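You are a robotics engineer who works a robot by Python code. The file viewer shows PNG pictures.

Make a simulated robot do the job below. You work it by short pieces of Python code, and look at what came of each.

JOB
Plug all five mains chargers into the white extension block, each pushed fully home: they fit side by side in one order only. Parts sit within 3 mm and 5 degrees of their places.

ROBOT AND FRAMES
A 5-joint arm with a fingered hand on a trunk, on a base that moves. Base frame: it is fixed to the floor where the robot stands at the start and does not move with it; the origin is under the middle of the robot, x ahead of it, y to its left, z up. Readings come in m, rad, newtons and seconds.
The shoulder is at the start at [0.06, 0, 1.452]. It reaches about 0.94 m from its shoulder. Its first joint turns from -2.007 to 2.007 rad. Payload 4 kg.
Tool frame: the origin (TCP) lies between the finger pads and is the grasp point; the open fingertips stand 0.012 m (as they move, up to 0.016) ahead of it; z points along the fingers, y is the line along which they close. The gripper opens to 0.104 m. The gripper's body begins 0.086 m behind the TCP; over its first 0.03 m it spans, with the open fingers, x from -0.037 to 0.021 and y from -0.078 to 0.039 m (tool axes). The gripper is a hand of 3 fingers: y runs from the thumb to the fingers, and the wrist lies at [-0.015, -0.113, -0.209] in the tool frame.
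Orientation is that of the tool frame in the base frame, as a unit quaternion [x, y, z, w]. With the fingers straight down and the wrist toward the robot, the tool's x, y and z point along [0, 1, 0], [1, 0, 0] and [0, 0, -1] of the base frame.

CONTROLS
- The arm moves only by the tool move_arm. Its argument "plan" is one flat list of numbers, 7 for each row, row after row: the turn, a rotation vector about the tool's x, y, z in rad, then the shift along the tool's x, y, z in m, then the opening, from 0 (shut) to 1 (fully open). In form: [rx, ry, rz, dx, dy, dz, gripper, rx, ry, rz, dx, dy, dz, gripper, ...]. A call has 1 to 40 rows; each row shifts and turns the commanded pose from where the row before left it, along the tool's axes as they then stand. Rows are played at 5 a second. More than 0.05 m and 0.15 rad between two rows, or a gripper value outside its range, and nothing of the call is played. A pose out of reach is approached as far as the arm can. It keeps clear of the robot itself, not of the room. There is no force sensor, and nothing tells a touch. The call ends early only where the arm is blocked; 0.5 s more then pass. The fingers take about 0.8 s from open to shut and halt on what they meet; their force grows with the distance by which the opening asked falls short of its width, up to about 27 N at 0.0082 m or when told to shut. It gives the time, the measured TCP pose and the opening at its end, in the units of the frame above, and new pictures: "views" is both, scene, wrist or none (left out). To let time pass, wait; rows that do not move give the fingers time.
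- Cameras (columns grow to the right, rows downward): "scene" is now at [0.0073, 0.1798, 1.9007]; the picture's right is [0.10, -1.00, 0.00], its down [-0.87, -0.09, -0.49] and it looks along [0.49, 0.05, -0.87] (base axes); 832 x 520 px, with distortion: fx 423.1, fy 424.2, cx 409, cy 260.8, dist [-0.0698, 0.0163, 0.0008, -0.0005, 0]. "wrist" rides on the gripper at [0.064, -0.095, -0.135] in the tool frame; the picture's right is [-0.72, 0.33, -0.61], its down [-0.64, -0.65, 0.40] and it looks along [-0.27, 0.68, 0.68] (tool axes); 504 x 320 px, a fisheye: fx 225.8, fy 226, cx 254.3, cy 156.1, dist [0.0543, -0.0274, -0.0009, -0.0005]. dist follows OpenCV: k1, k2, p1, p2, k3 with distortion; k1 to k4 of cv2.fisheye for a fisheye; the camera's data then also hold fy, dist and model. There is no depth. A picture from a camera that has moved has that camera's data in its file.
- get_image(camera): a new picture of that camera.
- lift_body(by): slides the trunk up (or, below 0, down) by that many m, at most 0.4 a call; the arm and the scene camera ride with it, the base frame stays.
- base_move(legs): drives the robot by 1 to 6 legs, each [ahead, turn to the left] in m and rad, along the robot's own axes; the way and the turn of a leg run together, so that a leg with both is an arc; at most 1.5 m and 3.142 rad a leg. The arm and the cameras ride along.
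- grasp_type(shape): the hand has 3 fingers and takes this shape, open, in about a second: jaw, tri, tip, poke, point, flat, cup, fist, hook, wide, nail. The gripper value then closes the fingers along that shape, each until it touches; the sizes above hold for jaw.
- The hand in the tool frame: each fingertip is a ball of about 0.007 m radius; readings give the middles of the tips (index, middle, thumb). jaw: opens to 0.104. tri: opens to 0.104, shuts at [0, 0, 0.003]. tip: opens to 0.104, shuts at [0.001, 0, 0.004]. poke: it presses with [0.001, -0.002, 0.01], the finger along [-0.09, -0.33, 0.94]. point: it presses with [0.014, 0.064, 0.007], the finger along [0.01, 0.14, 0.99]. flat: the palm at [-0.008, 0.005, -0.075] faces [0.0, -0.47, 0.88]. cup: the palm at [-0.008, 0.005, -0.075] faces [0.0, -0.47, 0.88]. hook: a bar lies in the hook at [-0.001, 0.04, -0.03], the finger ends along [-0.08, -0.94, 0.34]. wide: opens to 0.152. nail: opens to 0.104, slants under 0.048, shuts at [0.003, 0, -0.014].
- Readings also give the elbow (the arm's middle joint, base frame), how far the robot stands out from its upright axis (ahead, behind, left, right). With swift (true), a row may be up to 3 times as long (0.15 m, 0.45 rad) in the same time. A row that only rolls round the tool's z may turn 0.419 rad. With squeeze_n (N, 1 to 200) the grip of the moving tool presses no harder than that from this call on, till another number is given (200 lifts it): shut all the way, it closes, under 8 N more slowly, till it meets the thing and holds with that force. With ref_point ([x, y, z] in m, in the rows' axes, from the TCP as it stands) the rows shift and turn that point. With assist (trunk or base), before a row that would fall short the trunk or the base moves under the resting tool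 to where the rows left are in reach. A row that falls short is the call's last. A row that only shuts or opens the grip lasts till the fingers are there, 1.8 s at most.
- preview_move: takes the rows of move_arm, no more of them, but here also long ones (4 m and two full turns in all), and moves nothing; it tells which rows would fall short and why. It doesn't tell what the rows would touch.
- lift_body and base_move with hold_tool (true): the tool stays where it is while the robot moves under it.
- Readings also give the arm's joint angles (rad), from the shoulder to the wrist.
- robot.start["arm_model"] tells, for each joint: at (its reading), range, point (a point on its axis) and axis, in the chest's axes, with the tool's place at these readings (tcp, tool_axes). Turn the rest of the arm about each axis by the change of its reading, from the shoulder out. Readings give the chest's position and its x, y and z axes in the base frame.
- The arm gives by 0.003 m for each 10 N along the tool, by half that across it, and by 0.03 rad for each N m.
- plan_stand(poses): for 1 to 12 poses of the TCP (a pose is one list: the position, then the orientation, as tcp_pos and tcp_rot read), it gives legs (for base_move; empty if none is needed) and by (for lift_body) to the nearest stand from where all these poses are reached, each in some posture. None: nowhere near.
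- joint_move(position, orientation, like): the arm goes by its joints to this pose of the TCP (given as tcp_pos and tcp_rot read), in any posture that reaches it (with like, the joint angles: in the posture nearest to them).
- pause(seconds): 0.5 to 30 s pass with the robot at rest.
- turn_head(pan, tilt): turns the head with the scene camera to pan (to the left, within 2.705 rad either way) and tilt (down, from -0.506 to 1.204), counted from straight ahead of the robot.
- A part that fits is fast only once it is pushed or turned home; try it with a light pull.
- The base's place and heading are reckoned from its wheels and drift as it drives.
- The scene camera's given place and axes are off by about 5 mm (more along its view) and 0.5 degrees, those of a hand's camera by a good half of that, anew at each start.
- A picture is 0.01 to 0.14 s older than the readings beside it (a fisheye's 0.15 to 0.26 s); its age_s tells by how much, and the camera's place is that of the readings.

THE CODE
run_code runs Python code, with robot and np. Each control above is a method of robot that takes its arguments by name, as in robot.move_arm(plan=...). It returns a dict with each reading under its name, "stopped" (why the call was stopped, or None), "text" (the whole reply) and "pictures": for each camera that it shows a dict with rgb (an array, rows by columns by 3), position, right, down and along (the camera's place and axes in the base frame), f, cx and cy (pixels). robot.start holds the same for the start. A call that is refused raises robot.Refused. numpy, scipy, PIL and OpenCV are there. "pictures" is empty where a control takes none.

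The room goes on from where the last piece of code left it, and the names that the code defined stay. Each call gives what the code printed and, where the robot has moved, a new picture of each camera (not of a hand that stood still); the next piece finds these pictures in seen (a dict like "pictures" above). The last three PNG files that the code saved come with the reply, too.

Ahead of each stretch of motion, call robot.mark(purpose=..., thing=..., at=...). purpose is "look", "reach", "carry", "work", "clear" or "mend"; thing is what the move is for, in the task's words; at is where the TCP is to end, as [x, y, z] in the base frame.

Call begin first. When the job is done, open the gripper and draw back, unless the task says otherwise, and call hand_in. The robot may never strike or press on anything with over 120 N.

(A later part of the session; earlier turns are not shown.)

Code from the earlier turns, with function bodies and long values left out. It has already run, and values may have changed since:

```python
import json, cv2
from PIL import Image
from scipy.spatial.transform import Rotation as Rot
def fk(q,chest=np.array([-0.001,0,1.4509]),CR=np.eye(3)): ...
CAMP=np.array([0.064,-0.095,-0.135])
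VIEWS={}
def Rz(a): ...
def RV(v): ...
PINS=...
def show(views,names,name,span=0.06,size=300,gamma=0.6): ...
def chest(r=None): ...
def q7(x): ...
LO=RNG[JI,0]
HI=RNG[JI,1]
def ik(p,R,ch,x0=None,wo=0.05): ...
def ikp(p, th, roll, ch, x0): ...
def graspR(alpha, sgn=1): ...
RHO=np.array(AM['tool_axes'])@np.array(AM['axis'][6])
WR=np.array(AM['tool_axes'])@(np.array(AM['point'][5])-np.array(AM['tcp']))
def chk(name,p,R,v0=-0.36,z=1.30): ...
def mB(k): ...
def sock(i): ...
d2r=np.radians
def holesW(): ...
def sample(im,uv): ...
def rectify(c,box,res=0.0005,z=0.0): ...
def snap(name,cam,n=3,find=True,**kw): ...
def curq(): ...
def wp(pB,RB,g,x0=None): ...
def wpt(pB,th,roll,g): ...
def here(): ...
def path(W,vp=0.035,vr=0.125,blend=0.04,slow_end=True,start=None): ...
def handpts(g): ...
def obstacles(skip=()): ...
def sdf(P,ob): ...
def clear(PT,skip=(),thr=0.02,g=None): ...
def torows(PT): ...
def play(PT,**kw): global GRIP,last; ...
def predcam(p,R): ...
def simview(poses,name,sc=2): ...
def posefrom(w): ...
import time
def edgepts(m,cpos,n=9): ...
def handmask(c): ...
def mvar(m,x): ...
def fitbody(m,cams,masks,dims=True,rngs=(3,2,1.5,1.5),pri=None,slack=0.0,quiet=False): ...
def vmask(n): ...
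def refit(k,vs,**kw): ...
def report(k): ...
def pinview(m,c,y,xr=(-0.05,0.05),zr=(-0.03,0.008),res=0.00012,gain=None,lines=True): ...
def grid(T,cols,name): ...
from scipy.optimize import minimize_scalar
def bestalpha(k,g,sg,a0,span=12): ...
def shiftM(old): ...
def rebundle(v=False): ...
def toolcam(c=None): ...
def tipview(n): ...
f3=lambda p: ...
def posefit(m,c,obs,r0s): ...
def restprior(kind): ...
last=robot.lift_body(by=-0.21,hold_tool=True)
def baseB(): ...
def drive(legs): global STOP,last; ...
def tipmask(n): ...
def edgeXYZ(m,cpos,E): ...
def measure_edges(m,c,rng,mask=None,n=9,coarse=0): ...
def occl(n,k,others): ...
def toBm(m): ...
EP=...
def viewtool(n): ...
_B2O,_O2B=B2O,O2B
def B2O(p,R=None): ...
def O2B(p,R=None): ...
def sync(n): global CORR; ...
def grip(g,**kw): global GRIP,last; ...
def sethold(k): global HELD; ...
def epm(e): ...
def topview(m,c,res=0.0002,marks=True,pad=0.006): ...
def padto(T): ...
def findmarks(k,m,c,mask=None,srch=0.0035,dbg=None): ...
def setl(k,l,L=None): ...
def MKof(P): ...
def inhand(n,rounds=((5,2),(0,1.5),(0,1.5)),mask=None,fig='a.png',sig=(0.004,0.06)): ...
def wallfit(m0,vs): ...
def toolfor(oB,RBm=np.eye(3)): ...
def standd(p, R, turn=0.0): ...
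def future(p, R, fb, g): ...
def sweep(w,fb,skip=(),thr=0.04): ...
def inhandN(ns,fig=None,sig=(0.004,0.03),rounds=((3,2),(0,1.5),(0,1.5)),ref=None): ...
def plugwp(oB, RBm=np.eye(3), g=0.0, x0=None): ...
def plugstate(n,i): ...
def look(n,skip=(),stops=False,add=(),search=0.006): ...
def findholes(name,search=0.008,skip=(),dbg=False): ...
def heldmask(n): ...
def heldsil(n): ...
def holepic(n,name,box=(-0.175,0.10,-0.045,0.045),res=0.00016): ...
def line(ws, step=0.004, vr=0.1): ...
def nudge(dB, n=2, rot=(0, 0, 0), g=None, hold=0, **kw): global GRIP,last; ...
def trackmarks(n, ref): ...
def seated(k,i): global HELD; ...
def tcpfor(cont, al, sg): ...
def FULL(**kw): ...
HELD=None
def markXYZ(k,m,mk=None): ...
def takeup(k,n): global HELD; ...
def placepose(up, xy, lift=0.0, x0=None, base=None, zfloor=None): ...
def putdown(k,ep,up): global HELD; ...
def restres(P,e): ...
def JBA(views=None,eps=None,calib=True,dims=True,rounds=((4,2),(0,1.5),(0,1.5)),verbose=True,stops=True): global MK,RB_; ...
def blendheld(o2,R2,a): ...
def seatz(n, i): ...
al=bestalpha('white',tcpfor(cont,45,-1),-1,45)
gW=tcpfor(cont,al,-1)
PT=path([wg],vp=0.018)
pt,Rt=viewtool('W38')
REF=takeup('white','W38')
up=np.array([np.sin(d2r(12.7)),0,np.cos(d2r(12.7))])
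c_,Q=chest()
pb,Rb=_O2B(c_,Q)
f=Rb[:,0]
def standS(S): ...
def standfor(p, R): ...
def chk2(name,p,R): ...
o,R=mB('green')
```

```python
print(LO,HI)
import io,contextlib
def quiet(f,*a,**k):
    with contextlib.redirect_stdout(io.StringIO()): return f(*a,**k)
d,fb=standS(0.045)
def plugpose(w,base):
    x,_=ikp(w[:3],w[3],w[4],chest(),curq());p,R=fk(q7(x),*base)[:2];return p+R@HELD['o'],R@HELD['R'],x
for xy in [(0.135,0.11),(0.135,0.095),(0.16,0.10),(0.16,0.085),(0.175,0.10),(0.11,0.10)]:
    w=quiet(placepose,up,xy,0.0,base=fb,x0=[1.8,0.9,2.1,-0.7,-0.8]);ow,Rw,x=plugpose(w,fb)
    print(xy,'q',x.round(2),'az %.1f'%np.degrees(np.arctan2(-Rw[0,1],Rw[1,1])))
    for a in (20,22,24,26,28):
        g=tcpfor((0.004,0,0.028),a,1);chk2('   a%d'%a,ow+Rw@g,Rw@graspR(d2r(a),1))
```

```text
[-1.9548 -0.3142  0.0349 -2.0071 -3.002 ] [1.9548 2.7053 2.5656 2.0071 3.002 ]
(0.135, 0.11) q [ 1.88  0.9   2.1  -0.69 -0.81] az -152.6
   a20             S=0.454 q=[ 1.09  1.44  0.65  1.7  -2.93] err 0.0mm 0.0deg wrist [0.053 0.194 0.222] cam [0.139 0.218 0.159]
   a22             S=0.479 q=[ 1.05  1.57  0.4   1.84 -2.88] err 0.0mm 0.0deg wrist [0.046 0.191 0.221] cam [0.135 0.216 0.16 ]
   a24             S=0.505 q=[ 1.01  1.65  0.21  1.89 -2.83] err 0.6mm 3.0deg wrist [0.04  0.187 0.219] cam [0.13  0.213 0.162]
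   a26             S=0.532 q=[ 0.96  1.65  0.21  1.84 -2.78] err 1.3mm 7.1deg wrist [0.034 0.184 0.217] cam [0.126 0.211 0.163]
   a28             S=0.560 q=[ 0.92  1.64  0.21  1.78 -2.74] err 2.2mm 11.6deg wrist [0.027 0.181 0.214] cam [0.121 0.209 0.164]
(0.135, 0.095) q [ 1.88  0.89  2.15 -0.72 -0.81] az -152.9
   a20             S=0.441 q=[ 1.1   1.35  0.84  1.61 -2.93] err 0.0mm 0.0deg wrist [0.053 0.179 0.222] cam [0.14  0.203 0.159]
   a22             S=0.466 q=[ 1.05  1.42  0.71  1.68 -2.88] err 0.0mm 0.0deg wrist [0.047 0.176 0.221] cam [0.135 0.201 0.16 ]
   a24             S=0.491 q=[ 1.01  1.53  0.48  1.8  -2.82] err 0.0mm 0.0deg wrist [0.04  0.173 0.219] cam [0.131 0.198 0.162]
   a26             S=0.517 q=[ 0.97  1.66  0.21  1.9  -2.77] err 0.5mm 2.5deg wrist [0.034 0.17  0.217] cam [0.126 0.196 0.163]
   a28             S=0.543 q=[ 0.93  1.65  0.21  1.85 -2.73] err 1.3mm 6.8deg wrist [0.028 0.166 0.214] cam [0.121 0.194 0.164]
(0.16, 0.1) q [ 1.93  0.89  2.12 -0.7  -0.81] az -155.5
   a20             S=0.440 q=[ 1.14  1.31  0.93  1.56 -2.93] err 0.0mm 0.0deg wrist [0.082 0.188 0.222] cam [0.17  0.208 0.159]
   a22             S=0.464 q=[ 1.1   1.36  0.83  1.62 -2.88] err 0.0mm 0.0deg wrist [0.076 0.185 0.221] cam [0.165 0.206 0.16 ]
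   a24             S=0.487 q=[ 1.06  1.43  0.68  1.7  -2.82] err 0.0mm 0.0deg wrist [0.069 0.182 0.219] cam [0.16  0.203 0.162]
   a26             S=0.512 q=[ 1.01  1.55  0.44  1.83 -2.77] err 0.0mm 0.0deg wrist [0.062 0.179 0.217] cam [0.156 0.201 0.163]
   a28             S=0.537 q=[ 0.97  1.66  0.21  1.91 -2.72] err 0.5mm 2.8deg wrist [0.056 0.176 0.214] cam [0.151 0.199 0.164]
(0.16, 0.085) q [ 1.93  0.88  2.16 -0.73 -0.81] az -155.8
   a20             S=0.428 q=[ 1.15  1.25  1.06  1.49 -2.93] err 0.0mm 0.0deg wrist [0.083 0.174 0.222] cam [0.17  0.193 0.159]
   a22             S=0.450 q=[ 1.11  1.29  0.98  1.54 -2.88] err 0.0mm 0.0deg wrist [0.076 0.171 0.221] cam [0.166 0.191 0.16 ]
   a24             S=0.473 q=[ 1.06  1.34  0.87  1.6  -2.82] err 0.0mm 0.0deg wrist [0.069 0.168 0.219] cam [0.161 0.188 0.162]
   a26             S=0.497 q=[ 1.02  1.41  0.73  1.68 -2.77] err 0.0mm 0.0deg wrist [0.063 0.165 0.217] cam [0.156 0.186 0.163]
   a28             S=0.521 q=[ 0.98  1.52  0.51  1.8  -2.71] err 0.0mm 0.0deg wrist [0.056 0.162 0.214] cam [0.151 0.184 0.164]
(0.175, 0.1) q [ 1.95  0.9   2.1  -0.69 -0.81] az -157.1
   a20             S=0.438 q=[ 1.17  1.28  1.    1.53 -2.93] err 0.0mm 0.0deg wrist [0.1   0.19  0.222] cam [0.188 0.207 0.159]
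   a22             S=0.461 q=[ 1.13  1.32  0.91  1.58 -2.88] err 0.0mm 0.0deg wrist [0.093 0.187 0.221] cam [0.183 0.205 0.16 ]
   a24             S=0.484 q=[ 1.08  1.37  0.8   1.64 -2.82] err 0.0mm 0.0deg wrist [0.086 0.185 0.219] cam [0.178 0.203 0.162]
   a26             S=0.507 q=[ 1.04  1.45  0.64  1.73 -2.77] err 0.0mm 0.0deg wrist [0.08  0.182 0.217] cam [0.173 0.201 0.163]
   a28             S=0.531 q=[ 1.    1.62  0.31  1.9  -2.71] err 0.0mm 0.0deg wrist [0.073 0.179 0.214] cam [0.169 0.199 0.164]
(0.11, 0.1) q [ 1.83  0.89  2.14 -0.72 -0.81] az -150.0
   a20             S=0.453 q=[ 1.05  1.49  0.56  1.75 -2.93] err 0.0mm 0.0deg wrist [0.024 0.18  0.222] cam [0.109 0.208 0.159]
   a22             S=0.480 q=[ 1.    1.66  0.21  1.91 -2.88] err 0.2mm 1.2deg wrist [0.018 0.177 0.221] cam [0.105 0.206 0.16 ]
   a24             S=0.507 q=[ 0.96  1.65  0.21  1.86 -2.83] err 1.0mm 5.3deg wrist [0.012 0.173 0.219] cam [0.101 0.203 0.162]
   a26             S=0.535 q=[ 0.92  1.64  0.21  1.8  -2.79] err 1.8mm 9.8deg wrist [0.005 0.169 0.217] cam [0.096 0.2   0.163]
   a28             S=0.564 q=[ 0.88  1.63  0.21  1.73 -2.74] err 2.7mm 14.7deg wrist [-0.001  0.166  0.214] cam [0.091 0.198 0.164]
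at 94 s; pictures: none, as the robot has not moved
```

```python
XYW=(0.158,0.10)
d,fb=standS(0.045)
wl=placepose(up,XYW,0.065,base=fb,x0=[1.8,0.8,2.1,-0.7,-0.8])
h=here();w0=h.copy();w0[2]+=0.06
PT=path([w0,wl],vp=0.04);clear(PT,thr=0.06);sweep(wl,fb,thr=0.08)
for s_ in PT: print(O2B(s_['p']).round(3), s_['x'].round(2))
print(robot.preview_move(plan=torows(PT))['text']);print(d,fb[0],last['robot x, y, heading'],{k:v for k,v in last.items() if 'stand' in k or 'out' in k})
# second pick clearance
w=quiet(placepose,up,XYW,0.0,base=fb,x0=[1.8,0.9,2.1,-0.7,-0.8]);ow,Rw,x=plugpose(w,fb)
H0=HELD;HELD=None
for a in (22,27):
    g=tcpfor((0.004,0,0.028),a,1);clear([dict(B=(ow+Rw@g,Rw@graspR(d2r(a),1)),g=0.68,p=None,R=None)],skip=('white',),thr=0.04)
for a in (64,67):
    g=tcpfor((0.0,0,0.034),a,1);clear([dict(B=(sock(4)+g,graspR(d2r(a),1)),g=gg,p=None,R=None) for gg in(0.46,0.68)],skip=('white',),thr=0.04)
    o,R=mB('green');clear([dict(B=(o+R@g,R@graspR(d2r(a),1)),g=gg,p=None,R=None) for gg in(0.68,)],skip=('white',),thr=0.04)
HELD=H0
```

```text
place q [ 1.92  0.7   2.19 -0.58 -0.81] err 0.0 mm tcp [0.1556 0.1015 0.0767] Y az -155.3
  rows 12 max ik err 0.0 mm clear: {'table': (18, 'pin', 0), 'rail1': (45, 'body', 0), 'rail2': (28, 'body', 0), 'poster': (45, 'body', 0), 'batt': (50, 'body', 0)}
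  rows 30 max ik err 0.0 mm clear: {'table': (63, 'pin', 0), 'block': (67, 'body', 29), 'endR': (46, 'body', 27), 'rail1': (52, 'pin', 26), 'batt': (42, 'pin', 19)}
[0.254 0.22  0.032] [ 1.35  0.92  1.88 -0.49 -0.81]
[0.259 0.22  0.068] [ 1.35  0.82  1.92 -0.44 -0.81]
[0.293 0.215 0.075] [ 1.41  0.78  1.99 -0.46 -0.81]
[0.329 0.209 0.075] [ 1.46  0.76  2.04 -0.49 -0.81]
[0.365 0.204 0.076] [ 1.52  0.74  2.09 -0.52 -0.81]
[0.401 0.198 0.076] [ 1.59  0.73  2.13 -0.54 -0.81]
[0.437 0.193 0.077] [ 1.65  0.72  2.16 -0.56 -0.81]
[0.473 0.188 0.077] [ 1.72  0.71  2.18 -0.57 -0.81]
[0.509 0.182 0.078] [ 1.79  0.7   2.19 -0.58 -0.81]
[0.545 0.177 0.078] [ 1.86  0.7   2.19 -0.58 -0.81]
[0.568 0.174 0.079] [ 1.9   0.7   2.19 -0.58 -0.81]
[0.579 0.172 0.079] [ 1.92  0.7   2.19 -0.58 -0.81]
every row is in reach
fingertips at the last pose, as now bent (base frame): [[0.503, -0.484, 0.956], [0.505, -0.498, 0.965], [0.446, -0.492, 0.96]]
0.43082948341681876 [ 0.1042 -0.3985  0.3594] [0.0312, -0.2584, 1.37] {"joints allow a turn about the tool's z of": [0.0, 0.0], 'stands out': [0.286, 0.286, 0.326, 0.63]}
  rows 1 max ik err 0.0 mm clear: {'table': (37, 'ftip', 0), 'block': (23, 'ftip', 0), 'endR': (6, 'finger', 0), 'rail1': (21, 'ttip', 0), 'batt': (37, 'ftip', 0)}
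  rows 1 max ik err 0.0 mm clear: {'table': (36, 'ftip', 0), 'block': (23, 'ftip', 0), 'endR': (5, 'finger', 0), 'rail1': (21, 'ttip', 0), 'batt': (38, 'ftip', 0)}
  rows 2 max ik err 0.0 mm clear: {'block': (19, 'ftip', 0), 'endR': (6, 'cuff', 0), 'blue': (31, 'ftip', 0)}
  rows 1 max ik err 0.0 mm clear: {'table': (34, 'ftip', 0), 'wallL': (14, 'cam', 0), 'endL': (39, 'thumb', 0), 'rail1': (8, 'ftip', 0), 'rail2': (34, 'ftip', 0), 'green': (10, 'ttip', 0)}
  rows 2 max ik err 0.0 mm clear: {'block': (18, 'ftip', 0), 'endR': (1, 'cuff', 0), 'blue': (31, 'ftip', 0)}
  rows 1 max ik err 0.0 mm clear: {'table': (34, 'ftip', 0), 'wallL': (22, 'cam', 0), 'endL': (38, 'thumb', 0), 'rail1': (8, 'ftip', 0), 'rail2': (34, 'ftip', 0), 'green': (10, 'ttip', 0)}
at 94 s; pictures: scene, wrist
```

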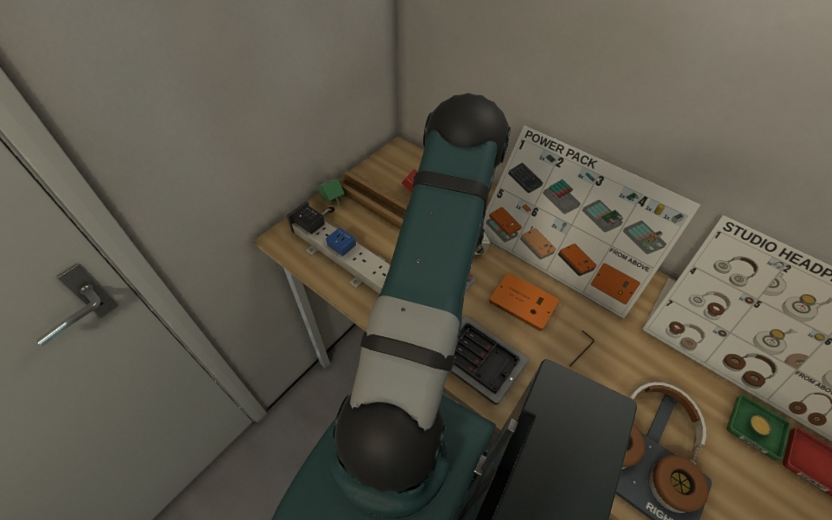

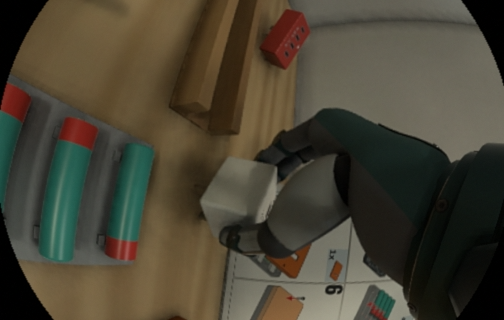

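```python
XYW=(0.152,0.104)
wl=placepose(up,XYW,0.06,base=fb,x0=[1.8,0.8,2.1,-0.7,-0.8])
PT=path([w0,wl],vp=0.04);clear(PT,thr=0.04);sweep(wl,fb,thr=0.05)
robot.mark(purpose="carry",thing="white charger",at=[float(x) for x in B2O(np.array([XYW[0],XYW[1],0.012]))])
play(PT)
time.sleep(0.35);snap('W39','wrist',4,find=False);VIEWS['W39']['mask']=heldsil('W39')
inhandN(['W39'],'b.png')
print(HELD['o'],REF['o'])
```

```text
place q [ 1.91  0.72  2.18 -0.58 -0.81] err 0.0 mm tcp [0.1496 0.1055 0.0717] Y az -154.6
  rows 11 max ik err 0.0 mm clear: {'table': (20, 'pin', 0), 'rail2': (30, 'body', 0)}
  rows 30 max ik err 0.0 mm clear: {'endR': (47, 'body', 27), 'rail1': (45, 'pin', 26), 'batt': (37, 'pin', 21)}
  t 96.1 tcpB [0.5743 0.173  0.0731] miss mm (tcp, fk) [-3.2 -0.3 -0.9] [-2.   0.4 -1.1] rot deg [0.1 0.1 0.1] w 0.039 q [ 1.911  0.716  2.183 -0.586 -0.812] chest z 1.2452
   W39 91 {}
  change mm [ 2.5  -0.59  1.25] deg [ 0.15 -0.83 -0.01]
[ 0.0111 -0.0018  0.0229] [ 0.0102 -0.0024  0.0256]
at 96 s; pictures: scene, wrist, b.png
```

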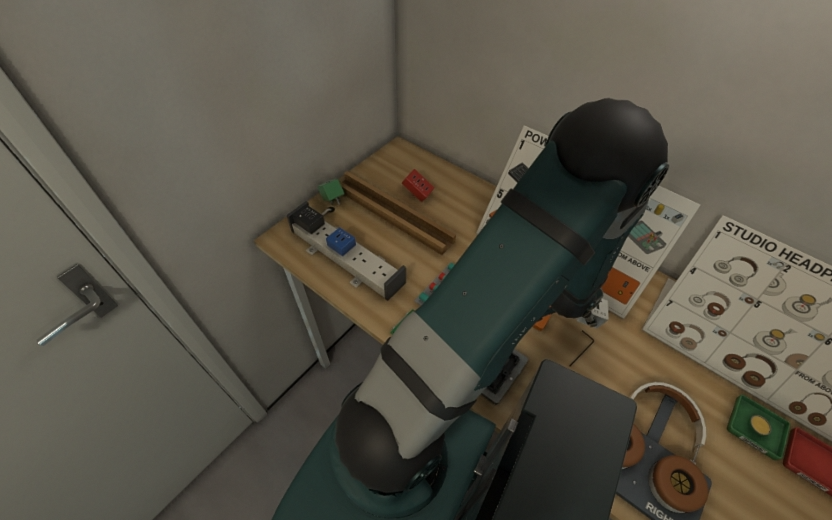

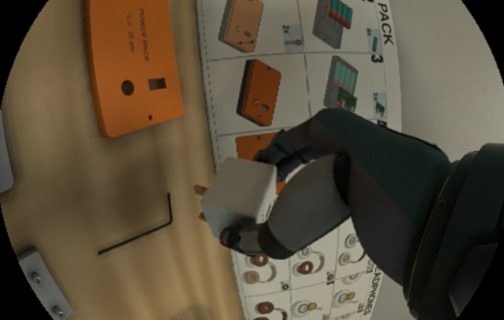

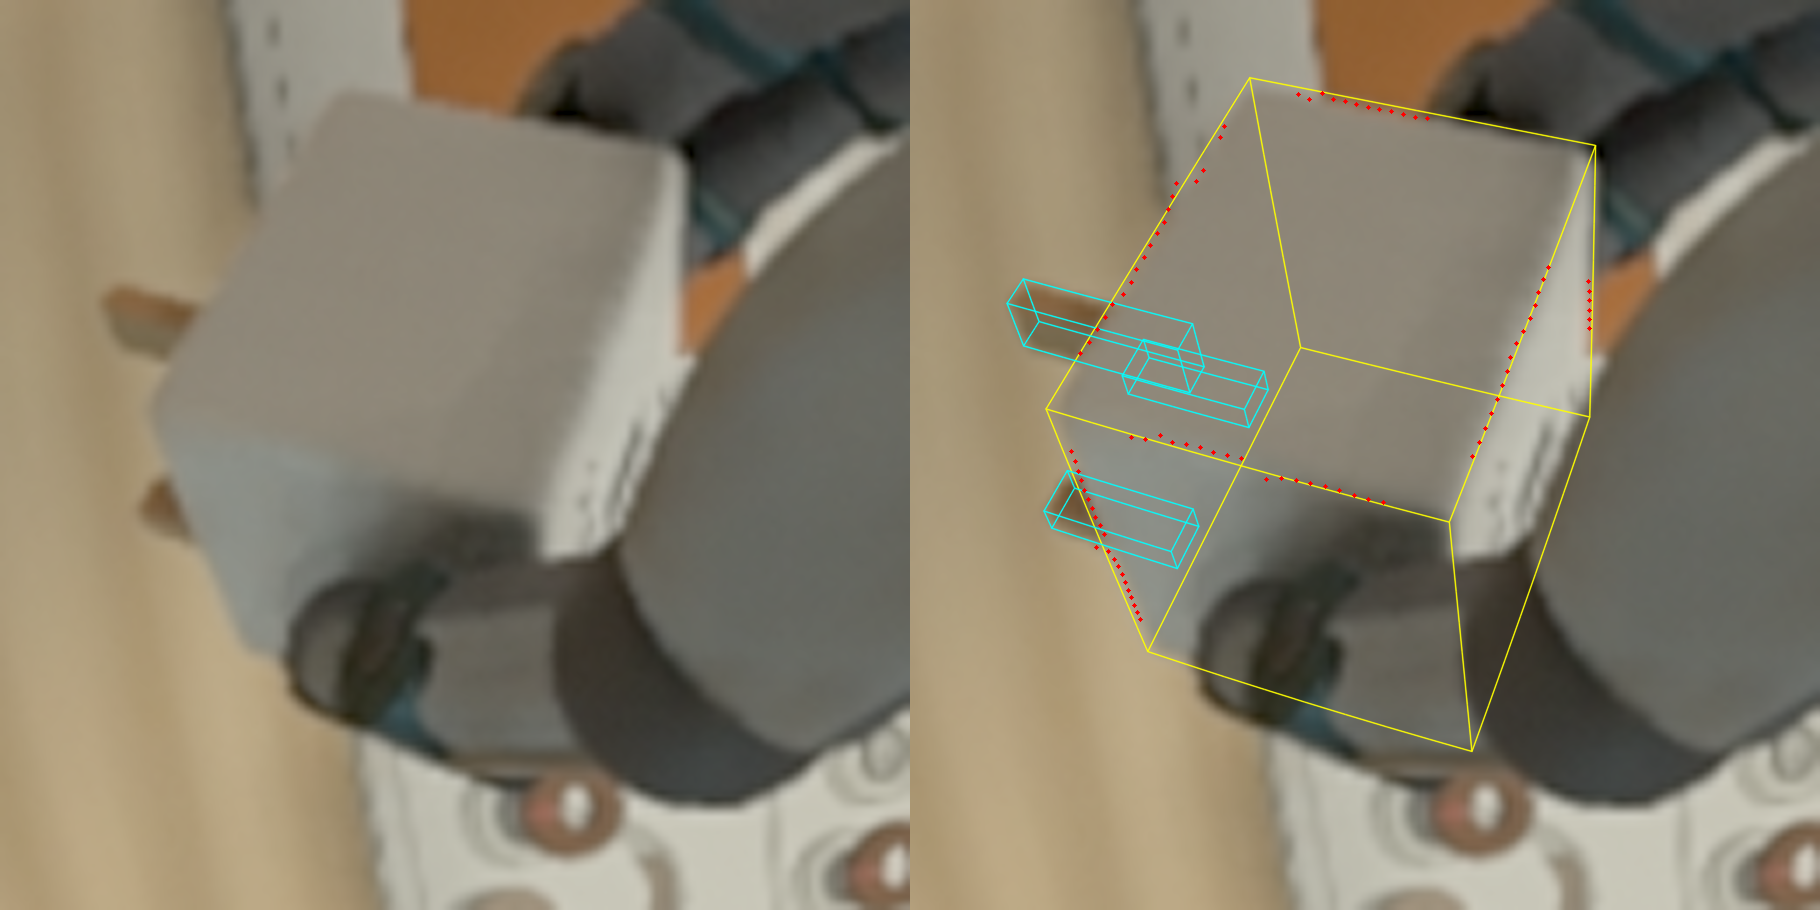

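```python
HELD['o']=0.5*(HELD['o']+REF['o']);HELD['R']=REF['R']@RV(0.5*Rot.from_matrix(REF['R'].T@HELD['R']).as_rotvec())
drive([[float(d),0.0]])
CORR=(np.zeros(3),np.eye(3))
snap('S7','scene',3,search=0.012)
look('W40',stops=True,search=0.012,add=[])
print(VIEWS['S7']['pts'].keys(),VIEWS['W40']['pts'].keys());baseB()
```

```text
stopped None [0.1209, 0.1762, 1.365]
base [ 0.0884 -0.4032] heading 99.4 shoulder [ 0.0292 -0.4131]
S7 off [-0.0045 -0.0025] holes [11, 12, 14]
W40 off [-0.0055 -0.0025] holes [9, 10, 11]
s_5 [ 0.0041 -0.0029  0.0094] +- [0.001  0.0019 0.0034]
W40 v [ 0.  -0.  -0.8 -0.   0.1  0. ] +- [0.9 0.9 0.4] med res 0.43 []
  tool [0.1449 0.1016 0.0702] corr mm [ 0.9 -0.7  0.1] deg [ 0.06 -0.04 -0.17]
dict_keys(['h11', 'h12', 'h14']) dict_keys(['h9', 'h10', 'h11'])
base [ 0.0972 -0.3999] heading 99.2 shoulder [ 0.0379 -0.4095]
at 99 s; pictures: scene, wrist
```

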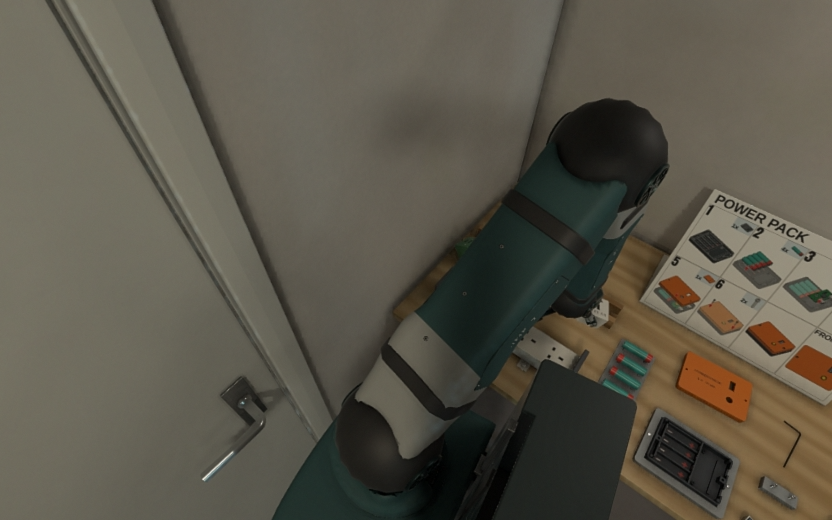

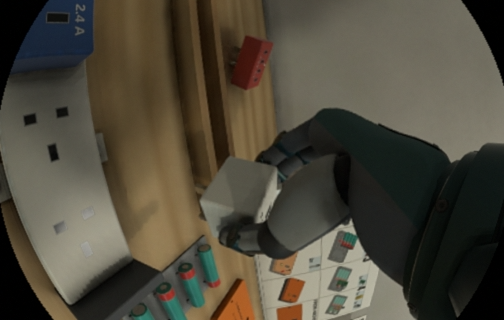

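```python
EP['red0']['v'].append('W40');EP['blueIn']['v'].append('W40')
JBA(views=['W40','S7'],eps=[],calib=False,dims=False,stops=True);sync('W40');baseB()
show(['W40'],['red','blue'],'a.png',span=0.05,size=300)
wd_=placepose(up,(0.150,0.103),0.0004)
PT=path([wd_],vp=0.016);clear(PT,thr=0.04)
for s_ in PT: print(O2B(s_['p']).round(4), s_['x'].round(2))
print(robot.preview_move(plan=torows(PT))['text'])
```

```text
s_5 [ 0.004  -0.0038  0.0116] +- [0.0009 0.0013 0.0019]
W40 v [-0.1 -0.2 -1.4 -0.4 -3.4  0. ] +- [0.8 0.8 0.2] med res 0.35 [('red0', 62, []), ('blueIn', 30, ['p1'])]
S7 v [ 0.1  0.2  0.1  0.7 -0.5  0.5] +- [0.8 0.8 0.9] med res 0.07 []
  tool [0.1448 0.1016 0.07  ] corr mm [ 1.  -0.4 -0.1] deg [ 0.25  0.01 -0.17]
base [ 0.0981 -0.3999] heading 99.3 shoulder [ 0.0389 -0.4096]
  place q [ 1.92  0.9   2.1  -0.69 -0.82] err 0.0 mm tcp [0.1486 0.1046 0.0112] Y az -154.9
  rows 6 max ik err 0.0 mm clear: {'table': (-2, 'pin', 5), 'block': (35, 'thumb', 5), 'endR': (27, 'thumb', 5), 'rail1': (23, 'ftip', 5)}
[0.1452 0.102  0.0634] [ 1.91  0.74  2.18 -0.6  -0.81]
[0.1461 0.1026 0.0501] [ 1.91  0.78  2.16 -0.62 -0.82]
[0.1469 0.1033 0.0369] [ 1.91  0.82  2.14 -0.65 -0.82]
[0.1478 0.104  0.0237] [ 1.92  0.86  2.12 -0.67 -0.82]
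[0.1483 0.1044 0.0151] [ 1.92  0.88  2.11 -0.68 -0.82]
[0.1486 0.1046 0.0112] [ 1.92  0.9   2.1  -0.69 -0.82]
every row is in reach
fingertips at the last pose, as now bent (base frame): [[0.598, -0.052, 0.892], [0.599, -0.066, 0.901], [0.54, -0.059, 0.895]]
at 99 s; pictures: scene, wrist, a.png
```

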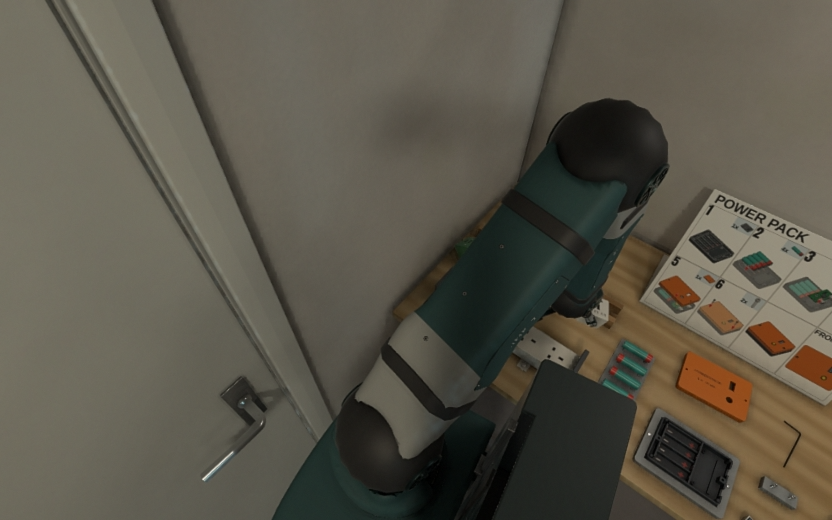

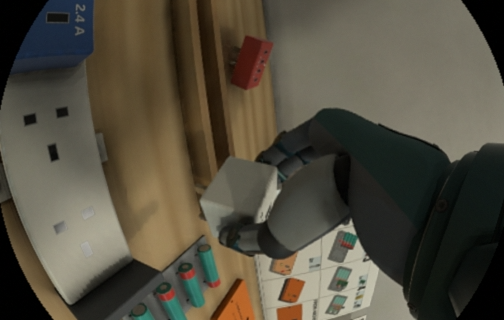

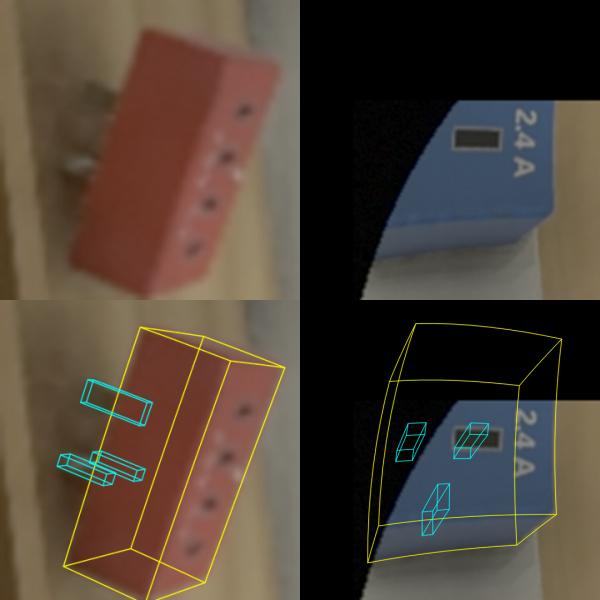

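```python
play(PT)
look('W41',add=['red0'])
pt,Rt=viewtool('W41');Rm=Rt@HELD['R'];o=pt+Rt@HELD['o']
print('pins z',[(o+Rm@[(lo[0]+hi[0])/2,(lo[1]+hi[1])/2,lo[2]])[2].round(4) for lo,hi in PINS],'up',Rm@up)
a=VIEWS['W40']['c']['rgb'][140:260,180:300];b=VIEWS['W41']['c']['rgb'][140:260,180:300]
Image.fromarray(cv2.resize((255*(np.hstack([a,b]).astype(np.float32)/255)**0.6).astype(np.uint8),None,fx=6,fy=6,interpolation=cv2.INTER_CUBIC)).save('a.png')
```

```text
t 100.6 tcpB [0.1488 0.1045 0.0126] miss mm (tcp, fk) [-0.2 -0.2  1.4] [-0.5 -1.8  1. ] rot deg [-0.1 -0.   0.2] w 0.0388 q [ 1.916  0.895  2.105 -0.693 -0.819] chest z 1.2448
W41 off [0.001 0.   ] holes [9, 10, 11, 14]
W41 v [ 0.4  1.   0.  -0.7 -1.8 -1.6] +- [0.1 0.1 0.1] med res 0.23 [('red0', 63, [])]
  tool [0.1479 0.1048 0.0123] corr mm [-1.6 -0.4  0.1] deg [ 0.12 -0.05 -0.22]
pins z [np.float64(-0.0335), np.float64(-0.0335), np.float64(-0.0335)] up [ 0.0004 -0.0011  1.    ]
at 101 s; pictures: scene, wrist, a.png
```

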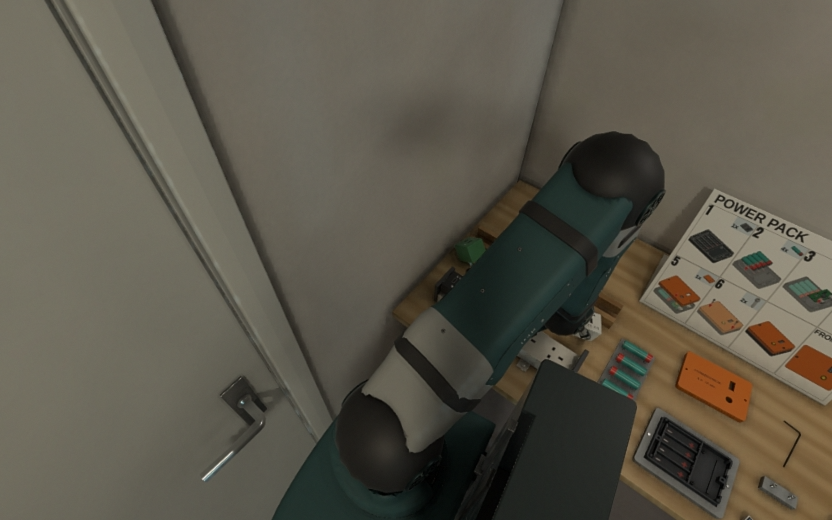

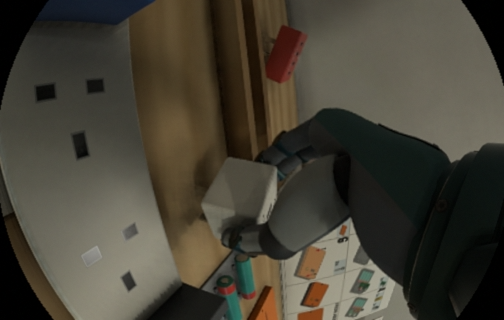

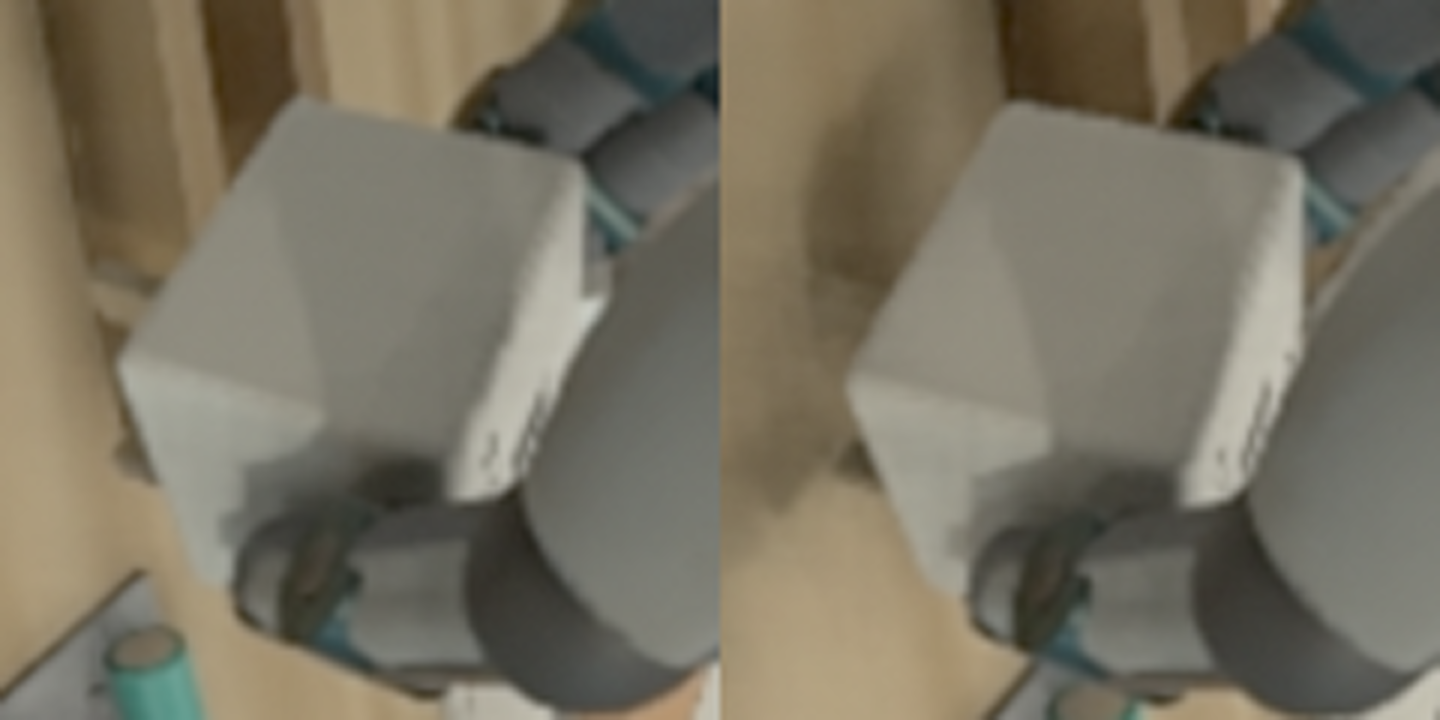

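```python
robot.mark(purpose="clear",thing="white charger",at=[float(x) for x in B2O(np.array([0.12,0.095,0.07]))])
grip(0.68)
putdown('white','white1',up);EP['white1']['rest']='pins';EP['white1']['x'][2]-=0.001
look('W42',add=['red0','white1'])
JBA(views=['W42'],eps=['white1'],calib=False,dims=False,stops=False);sync('W42')
show(['W42'],['white'],'a.png',span=0.05,size=400)
```

```text
grip 0.0723 [[0.0054, 0.0419, 0.004], [-0.011, 0.0436, 0.0044], [0.0004, -0.044, 0.0036]] None
  o [ 0.1526  0.1046 -0.0136] l,r 16.5 33.1 Y az -155.0 tilt X 12.7 Y -0.0 zmin body -17.2 pins [-33.7 -33.7 -34.2]
W42 off [0.001 0.   ] holes [9, 10, 14]
W42 v [ 0.5  0.7 -0.4 -0.2 -1.5 -1.7] +- [0.1 0.1 0.1] med res 0.34 [('red0', 63, []), ('white1', 22, [])]
  tool [0.1479 0.1047 0.0121] corr mm [-1.5 -0.3 -0.3] deg [ 0.14 -0.03 -0.22]
W42 v [ 0.5  0.6 -0.4  0.4 -1.5 -1.8] +- [0.1 0.1 0.1] med res 0.26 [('red0', 63, []), ('white1', 39, [])]
white  o [ 0.1559  0.1045 -0.0143] l,r 16.5 33.1 Y az -154.9 tilt X 12.8 Y 0.0 zmin body -17.9 pins [-34.4 -34.5 -34.9]
  tool [0.148  0.1047 0.0121] corr mm [-1.5 -0.4 -0.4] deg [ 0.13  0.   -0.23]
at 102 s; pictures: scene, wrist, a.png
```

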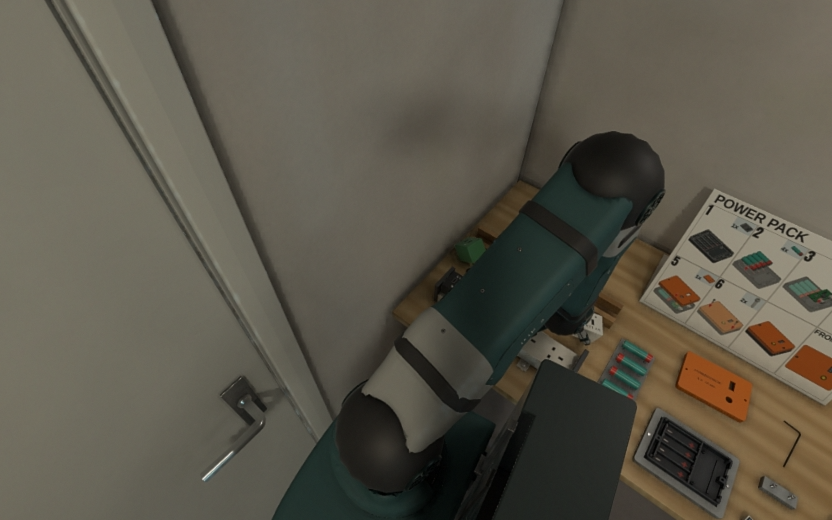

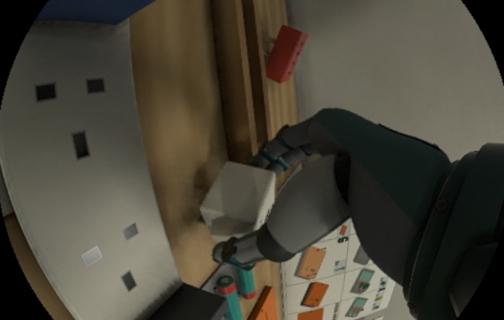

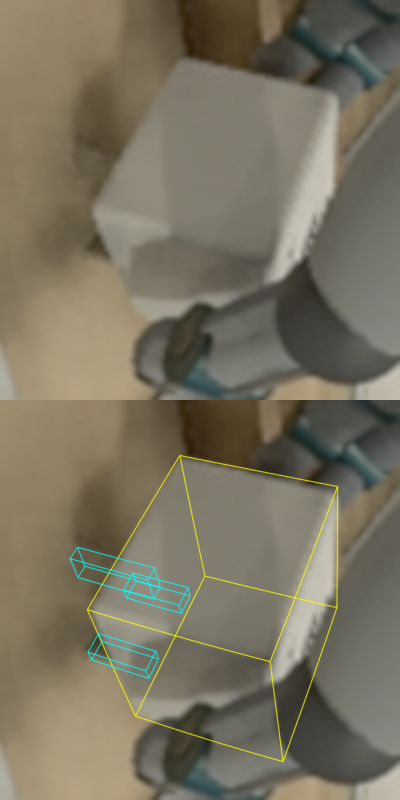

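```python
def oblique(k,cont,al,sg):
    o,R=mB(k);x0=[None]
    def mk(be):
        Rg=graspR(d2r(al),sg)@RV([d2r(be),0,0]);g=np.array(cont,float)-Rg@np.array([-0.0018,-0.001,0.0035]);return g,Rg
    def f(be):
        g,Rg=mk(be);p,Ro=B2O(o+R@g,R@Rg);x,e,eo=ik(p,Ro,chest(),x0[0]);x0[0]=x;return np.linalg.norm(eo)+e*20
    so=minimize_scalar(f,bounds=(-16,16),method='bounded',options=dict(xatol=0.05));g,Rg=mk(so.x);return g,Rg,so.x,np.degrees(so.fun)
o,R=mB('green')
for a in (54,57,60,62,64,67):
    g,Rc,be,er=oblique('green',(0.0,0,0.033),a,1);print('alpha',a,'beta %.1f err %.2f'%(be,er),'cam',(o+R@(g+Rc@CAMP)).round(3))
    clear([dict(B=(o+R@g,R@Rc),g=0.68,p=None,R=None)],thr=0.03)
    chk2('   ins',sock(4)+g,Rc);clear([dict(B=(sock(4)+g,Rc),g=gg,p=None,R=None) for gg in(0.46,0.68)],thr=0.04)
print(WR,RHO,CAMP)
```

```text
alpha 54 beta 13.9 err 0.00 cam [-0.207  0.075  0.181]
  rows 1 max ik err 0.0 mm clear: {'table': (25, 'ftip', 0), 'wallL': (3, 'cam', 0), 'rail1': (-1, 'ftip', 0), 'rail2': (27, 'finger', 0), 'green': (8, 'thumb', 0)}
   ins             S=0.716 q=[ 0.65  1.15  1.54 -0.55  1.29] err 0.0mm 0.0deg wrist [ 0.263 -0.058  0.16 ] cam [ 0.154 -0.058  0.179]
  rows 2 max ik err 0.0 mm clear: {'block': (14, 'ftip', 0), 'endR': (27, 'cuff', 0), 'white': (29, 'knuckle', 0), 'blue': (22, 'ftip', 0)}
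alpha 57 beta 10.2 err 0.01 cam [-0.203  0.064  0.178]
  rows 1 max ik err 0.0 mm clear: {'table': (27, 'ftip', 0), 'wallL': (7, 'cam', 0), 'rail1': (1, 'ftip', 0), 'green': (8, 'thumb', 0)}
   ins             S=0.654 q=[ 0.71  1.11  1.75 -0.78  1.29] err 0.0mm 0.0deg wrist [ 0.265 -0.073  0.147] cam [ 0.158 -0.068  0.171]
  rows 2 max ik err 0.0 mm clear: {'block': (15, 'ftip', 0), 'endR': (20, 'cuff', 0), 'white': (28, 'knuckle', 0), 'blue': (24, 'ftip', 0)}
alpha 60 beta 6.8 err 0.00 cam [-0.198  0.053  0.175]
  rows 1 max ik err 0.0 mm clear: {'table': (29, 'ftip', 0), 'wallL': (12, 'cam', 0), 'rail1': (3, 'ftip', 0), 'green': (9, 'thumb', 0)}
   ins             S=0.607 q=[ 0.76  1.1   1.89 -0.97  1.29] err 0.0mm 0.0deg wrist [ 0.267 -0.087  0.134] cam [ 0.162 -0.077  0.164]
  rows 2 max ik err 0.0 mm clear: {'block': (16, 'ftip', 0), 'endR': (13, 'cuff', 0), 'white': (28, 'knuckle', 0), 'blue': (26, 'ftip', 0)}
alpha 62 beta 4.6 err 0.00 cam [-0.195  0.047  0.172]
  rows 1 max ik err 0.0 mm clear: {'wallL': (15, 'cam', 0), 'rail1': (5, 'ftip', 0), 'green': (10, 'thumb', 0)}
   ins             S=0.580 q=[ 0.79  1.11  1.95 -1.09  1.29] err 0.0mm 0.0deg wrist [ 0.267 -0.095  0.125] cam [ 0.164 -0.083  0.159]
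  rows 2 max ik err 0.0 mm clear: {'block': (16, 'ftip', 0), 'endR': (9, 'cuff', 0), 'white': (29, 'knuckle', 0), 'blue': (28, 'ftip', 0)}
alpha 64 beta 2.6 err 0.00 cam [-0.192  0.041  0.169]
  rows 1 max ik err 0.0 mm clear: {'wallL': (18, 'cam', 0), 'rail1': (6, 'ftip', 0), 'green': (10, 'ttip', 0)}
   ins             S=0.557 q=[ 0.82  1.13  2.   -1.19  1.3 ] err 0.0mm 0.0deg wrist [ 0.267 -0.103  0.116] cam [ 0.165 -0.088  0.155]
  rows 2 max ik err 0.0 mm clear: {'block': (17, 'ftip', 0), 'endR': (5, 'cuff', 0), 'white': (28, 'finger', 1), 'blue': (29, 'ftip', 0)}
alpha 67 beta -0.2 err 0.00 cam [-0.188  0.033  0.165]
  rows 1 max ik err 0.0 mm clear: {'wallL': (22, 'cam', 0), 'rail1': (7, 'ftip', 0), 'green': (10, 'ttip', 0)}
   ins             S=0.528 q=[ 0.85  1.16  2.05 -1.33  1.32] err 0.0mm 0.0deg wrist [ 0.267 -0.113  0.104] cam [ 0.167 -0.094  0.148]
  rows 2 max ik err 0.0 mm clear: {'block': (17, 'ftip', 0), 'endR': (0, 'cuff', 0), 'white': (26, 'finger', 1), 'blue': (31, 'ftip', 0)}
[-0.0151 -0.1135 -0.2092] [-0.      0.6019  0.7987] [ 0.064 -0.095 -0.135]
at 102 s; pictures: none, as the robot has not moved
```

```python
gG,RcG,be,er=oblique('green',(0.0,0,0.033),62,1);o,R=mB('green');pg=o+R@gG;Rg=R@RcG
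h=here();p0,R0=O2B(*fk(q7(curq()),*chest())[:2])
w0=wpt(p0-0.045*R0[:,2]+[0,0,0.015],h[3],h[4],0.68)
wgr=wp(pg,Rg,0.68);w1=wpt(pg-0.055*Rg[:,2],wgr[3],wgr[4],0.68)
wm=0.5*(w0+w1);wm[2]+=0.015
PT=path([w0,wm,w1],vp=0.04);clear(PT,thr=0.04)
for s_ in PT: print(O2B(s_['p']).round(3), s_['x'].round(2))
print(robot.preview_move(plan=torows(PT))['text'])
```

```text
wp [-0.173  0.127  0.016] q [ 1.42  0.92  1.9  -0.36  0.69] err 0.0 mm rot(tool) deg [ 0.  0. -0.]
  rows 13 max ik err 0.0 mm clear: {'wallL': (35, 'cam', 12), 'block': (35, 'ttip', 0), 'endR': (25, 'thumb', 0), 'rail1': (30, 'ftip', 0), 'white': (8, 'ttip', 0), 'green': (29, 'ttip', 12)}
[0.141 0.101 0.03 ] [ 1.9   0.84  2.14 -0.67 -0.82]
[0.121 0.095 0.063] [ 1.87  0.72  2.21 -0.62 -0.79]
[0.093 0.098 0.069] [ 1.83  0.7   2.21 -0.58 -0.64]
[0.066 0.101 0.072] [ 1.78  0.69  2.2  -0.55 -0.49]
[0.039 0.104 0.075] [ 1.74  0.68  2.19 -0.51 -0.35]
[0.012 0.107 0.078] [ 1.7   0.67  2.17 -0.47 -0.2 ]
[-0.015  0.11   0.08 ] [ 1.66  0.67  2.15 -0.44 -0.05]
[-0.042  0.114  0.077] [ 1.62  0.69  2.12 -0.41  0.1 ]
[-0.069  0.117  0.075] [ 1.58  0.71  2.09 -0.39  0.25]
[-0.097  0.12   0.072] [ 1.54  0.73  2.06 -0.36  0.4 ]
[-0.124  0.123  0.069] [ 1.5   0.75  2.02 -0.33  0.55]
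[-0.142  0.125  0.067] [ 1.47  0.77  1.99 -0.31  0.65]
[-0.15   0.126  0.066] [ 1.46  0.78  1.98 -0.3   0.69]
every row is in reach
fingertips at the last pose, as now bent (base frame): [[0.738, 0.195, 0.948], [0.729, 0.182, 0.941], [0.665, 0.241, 0.953]]
at 102 s; pictures: scene, wrist
```

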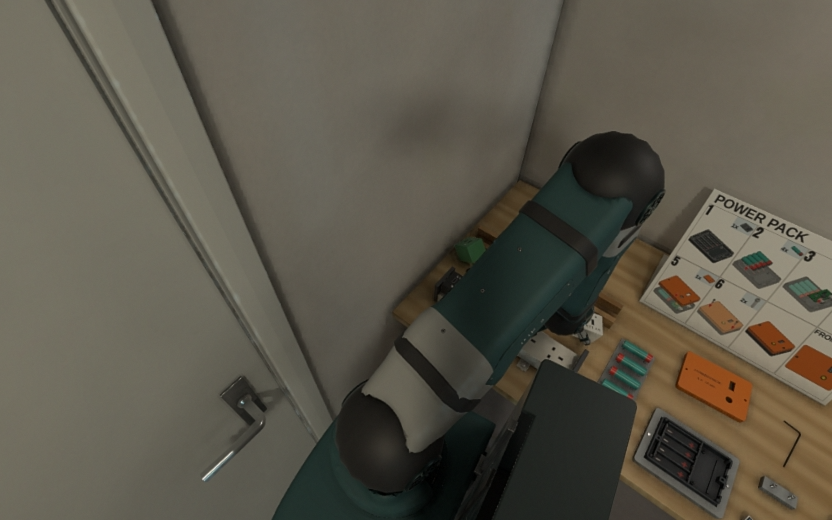

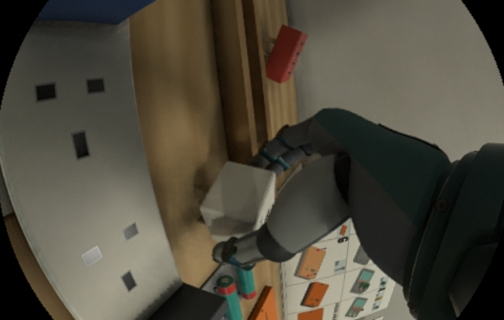

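```python
robot.mark(purpose="reach",thing="green charger",at=[float(x) for x in B2O(pg)])
play(PT)
look('W43',add=['green0','red0','blackIn','blueIn'])
snap('S8','scene',3);EP['white1']['v'].append('S8');EP['red0']['v'].append('S8');EP['blueIn']['v'].append('S8')
JBA(views=['W43','S8','W42','W40','S7','W41'],eps=['white1'],calib=False,dims=False,stops=True);sync('W43')
show(['W43'],['green','black','red'],'a.png',span=0.05,size=400)
show(['S8'],['white','red','blue'],'b.png',span=0.05,size=300)
```

```text
t 105.0 tcpB [-0.1512  0.1255  0.0674] miss mm (tcp, fk) [-0.2  1.2  1.3] [-0.3 -0.7 -0. ] rot deg [-0.1  0.1  0.1] w 0.0723 q [ 1.459  0.777  1.983 -0.305  0.693] chest z 1.2448
W43 off [-0.006  0.006] holes []
W43 v [ 0.3 -0.7 -0.8 -0.9  1.1  0.2] +- [0.4 0.4 0.5] med res 0.45 [('green0', 59, ['t', 'p0', 'p1'])]
  tool [-0.1493  0.127   0.0663] corr mm [-1.4  0.7 -0.2] deg [-0.02 -0.09  0.12]
S8 off [0.001 0.   ] holes [5, 9, 10, 11, 12, 14]
s_5 [ 0.0042 -0.0028  0.0101] +- [0.0004 0.0006 0.001 ]
W42 v [ 0.2  0.3 -0.4  0.2 -1.5 -0.6] +- [0.4 0.5 0.1] med res 0.28 [('red0', 63, []), ('white1', 39, [])]
W40 v [-0.4 -0.5 -1.4 -0.5 -3.3  1.2] +- [0.4 0.5 0.2] med res 0.36 [('red0', 62, []), ('blueIn', 30, ['p1'])]
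S7 v [ 0.1  0.1  0.1  0.4 -0.3  0.5] +- [0.8 0.8 0.9] med res 0.09 []
W41 v [ 0.1  0.7  0.  -0.9 -1.8 -0.2] +- [0.4 0.5 0.1] med res 0.23 [('red0', 63, [])]
white  o [ 0.1563  0.1051 -0.0148] l,r 16.5 33.1 Y az -154.9 tilt X 12.9 Y -0.1 zmin body -18.5 pins [-35.  -35.  -35.4]
  tool [-0.1492  0.127   0.0662] corr mm [-1.1  0.2 -0.3] deg [-0.05 -0.1   0.11]
at 105 s; pictures: scene, wrist, a.png, b.png
```

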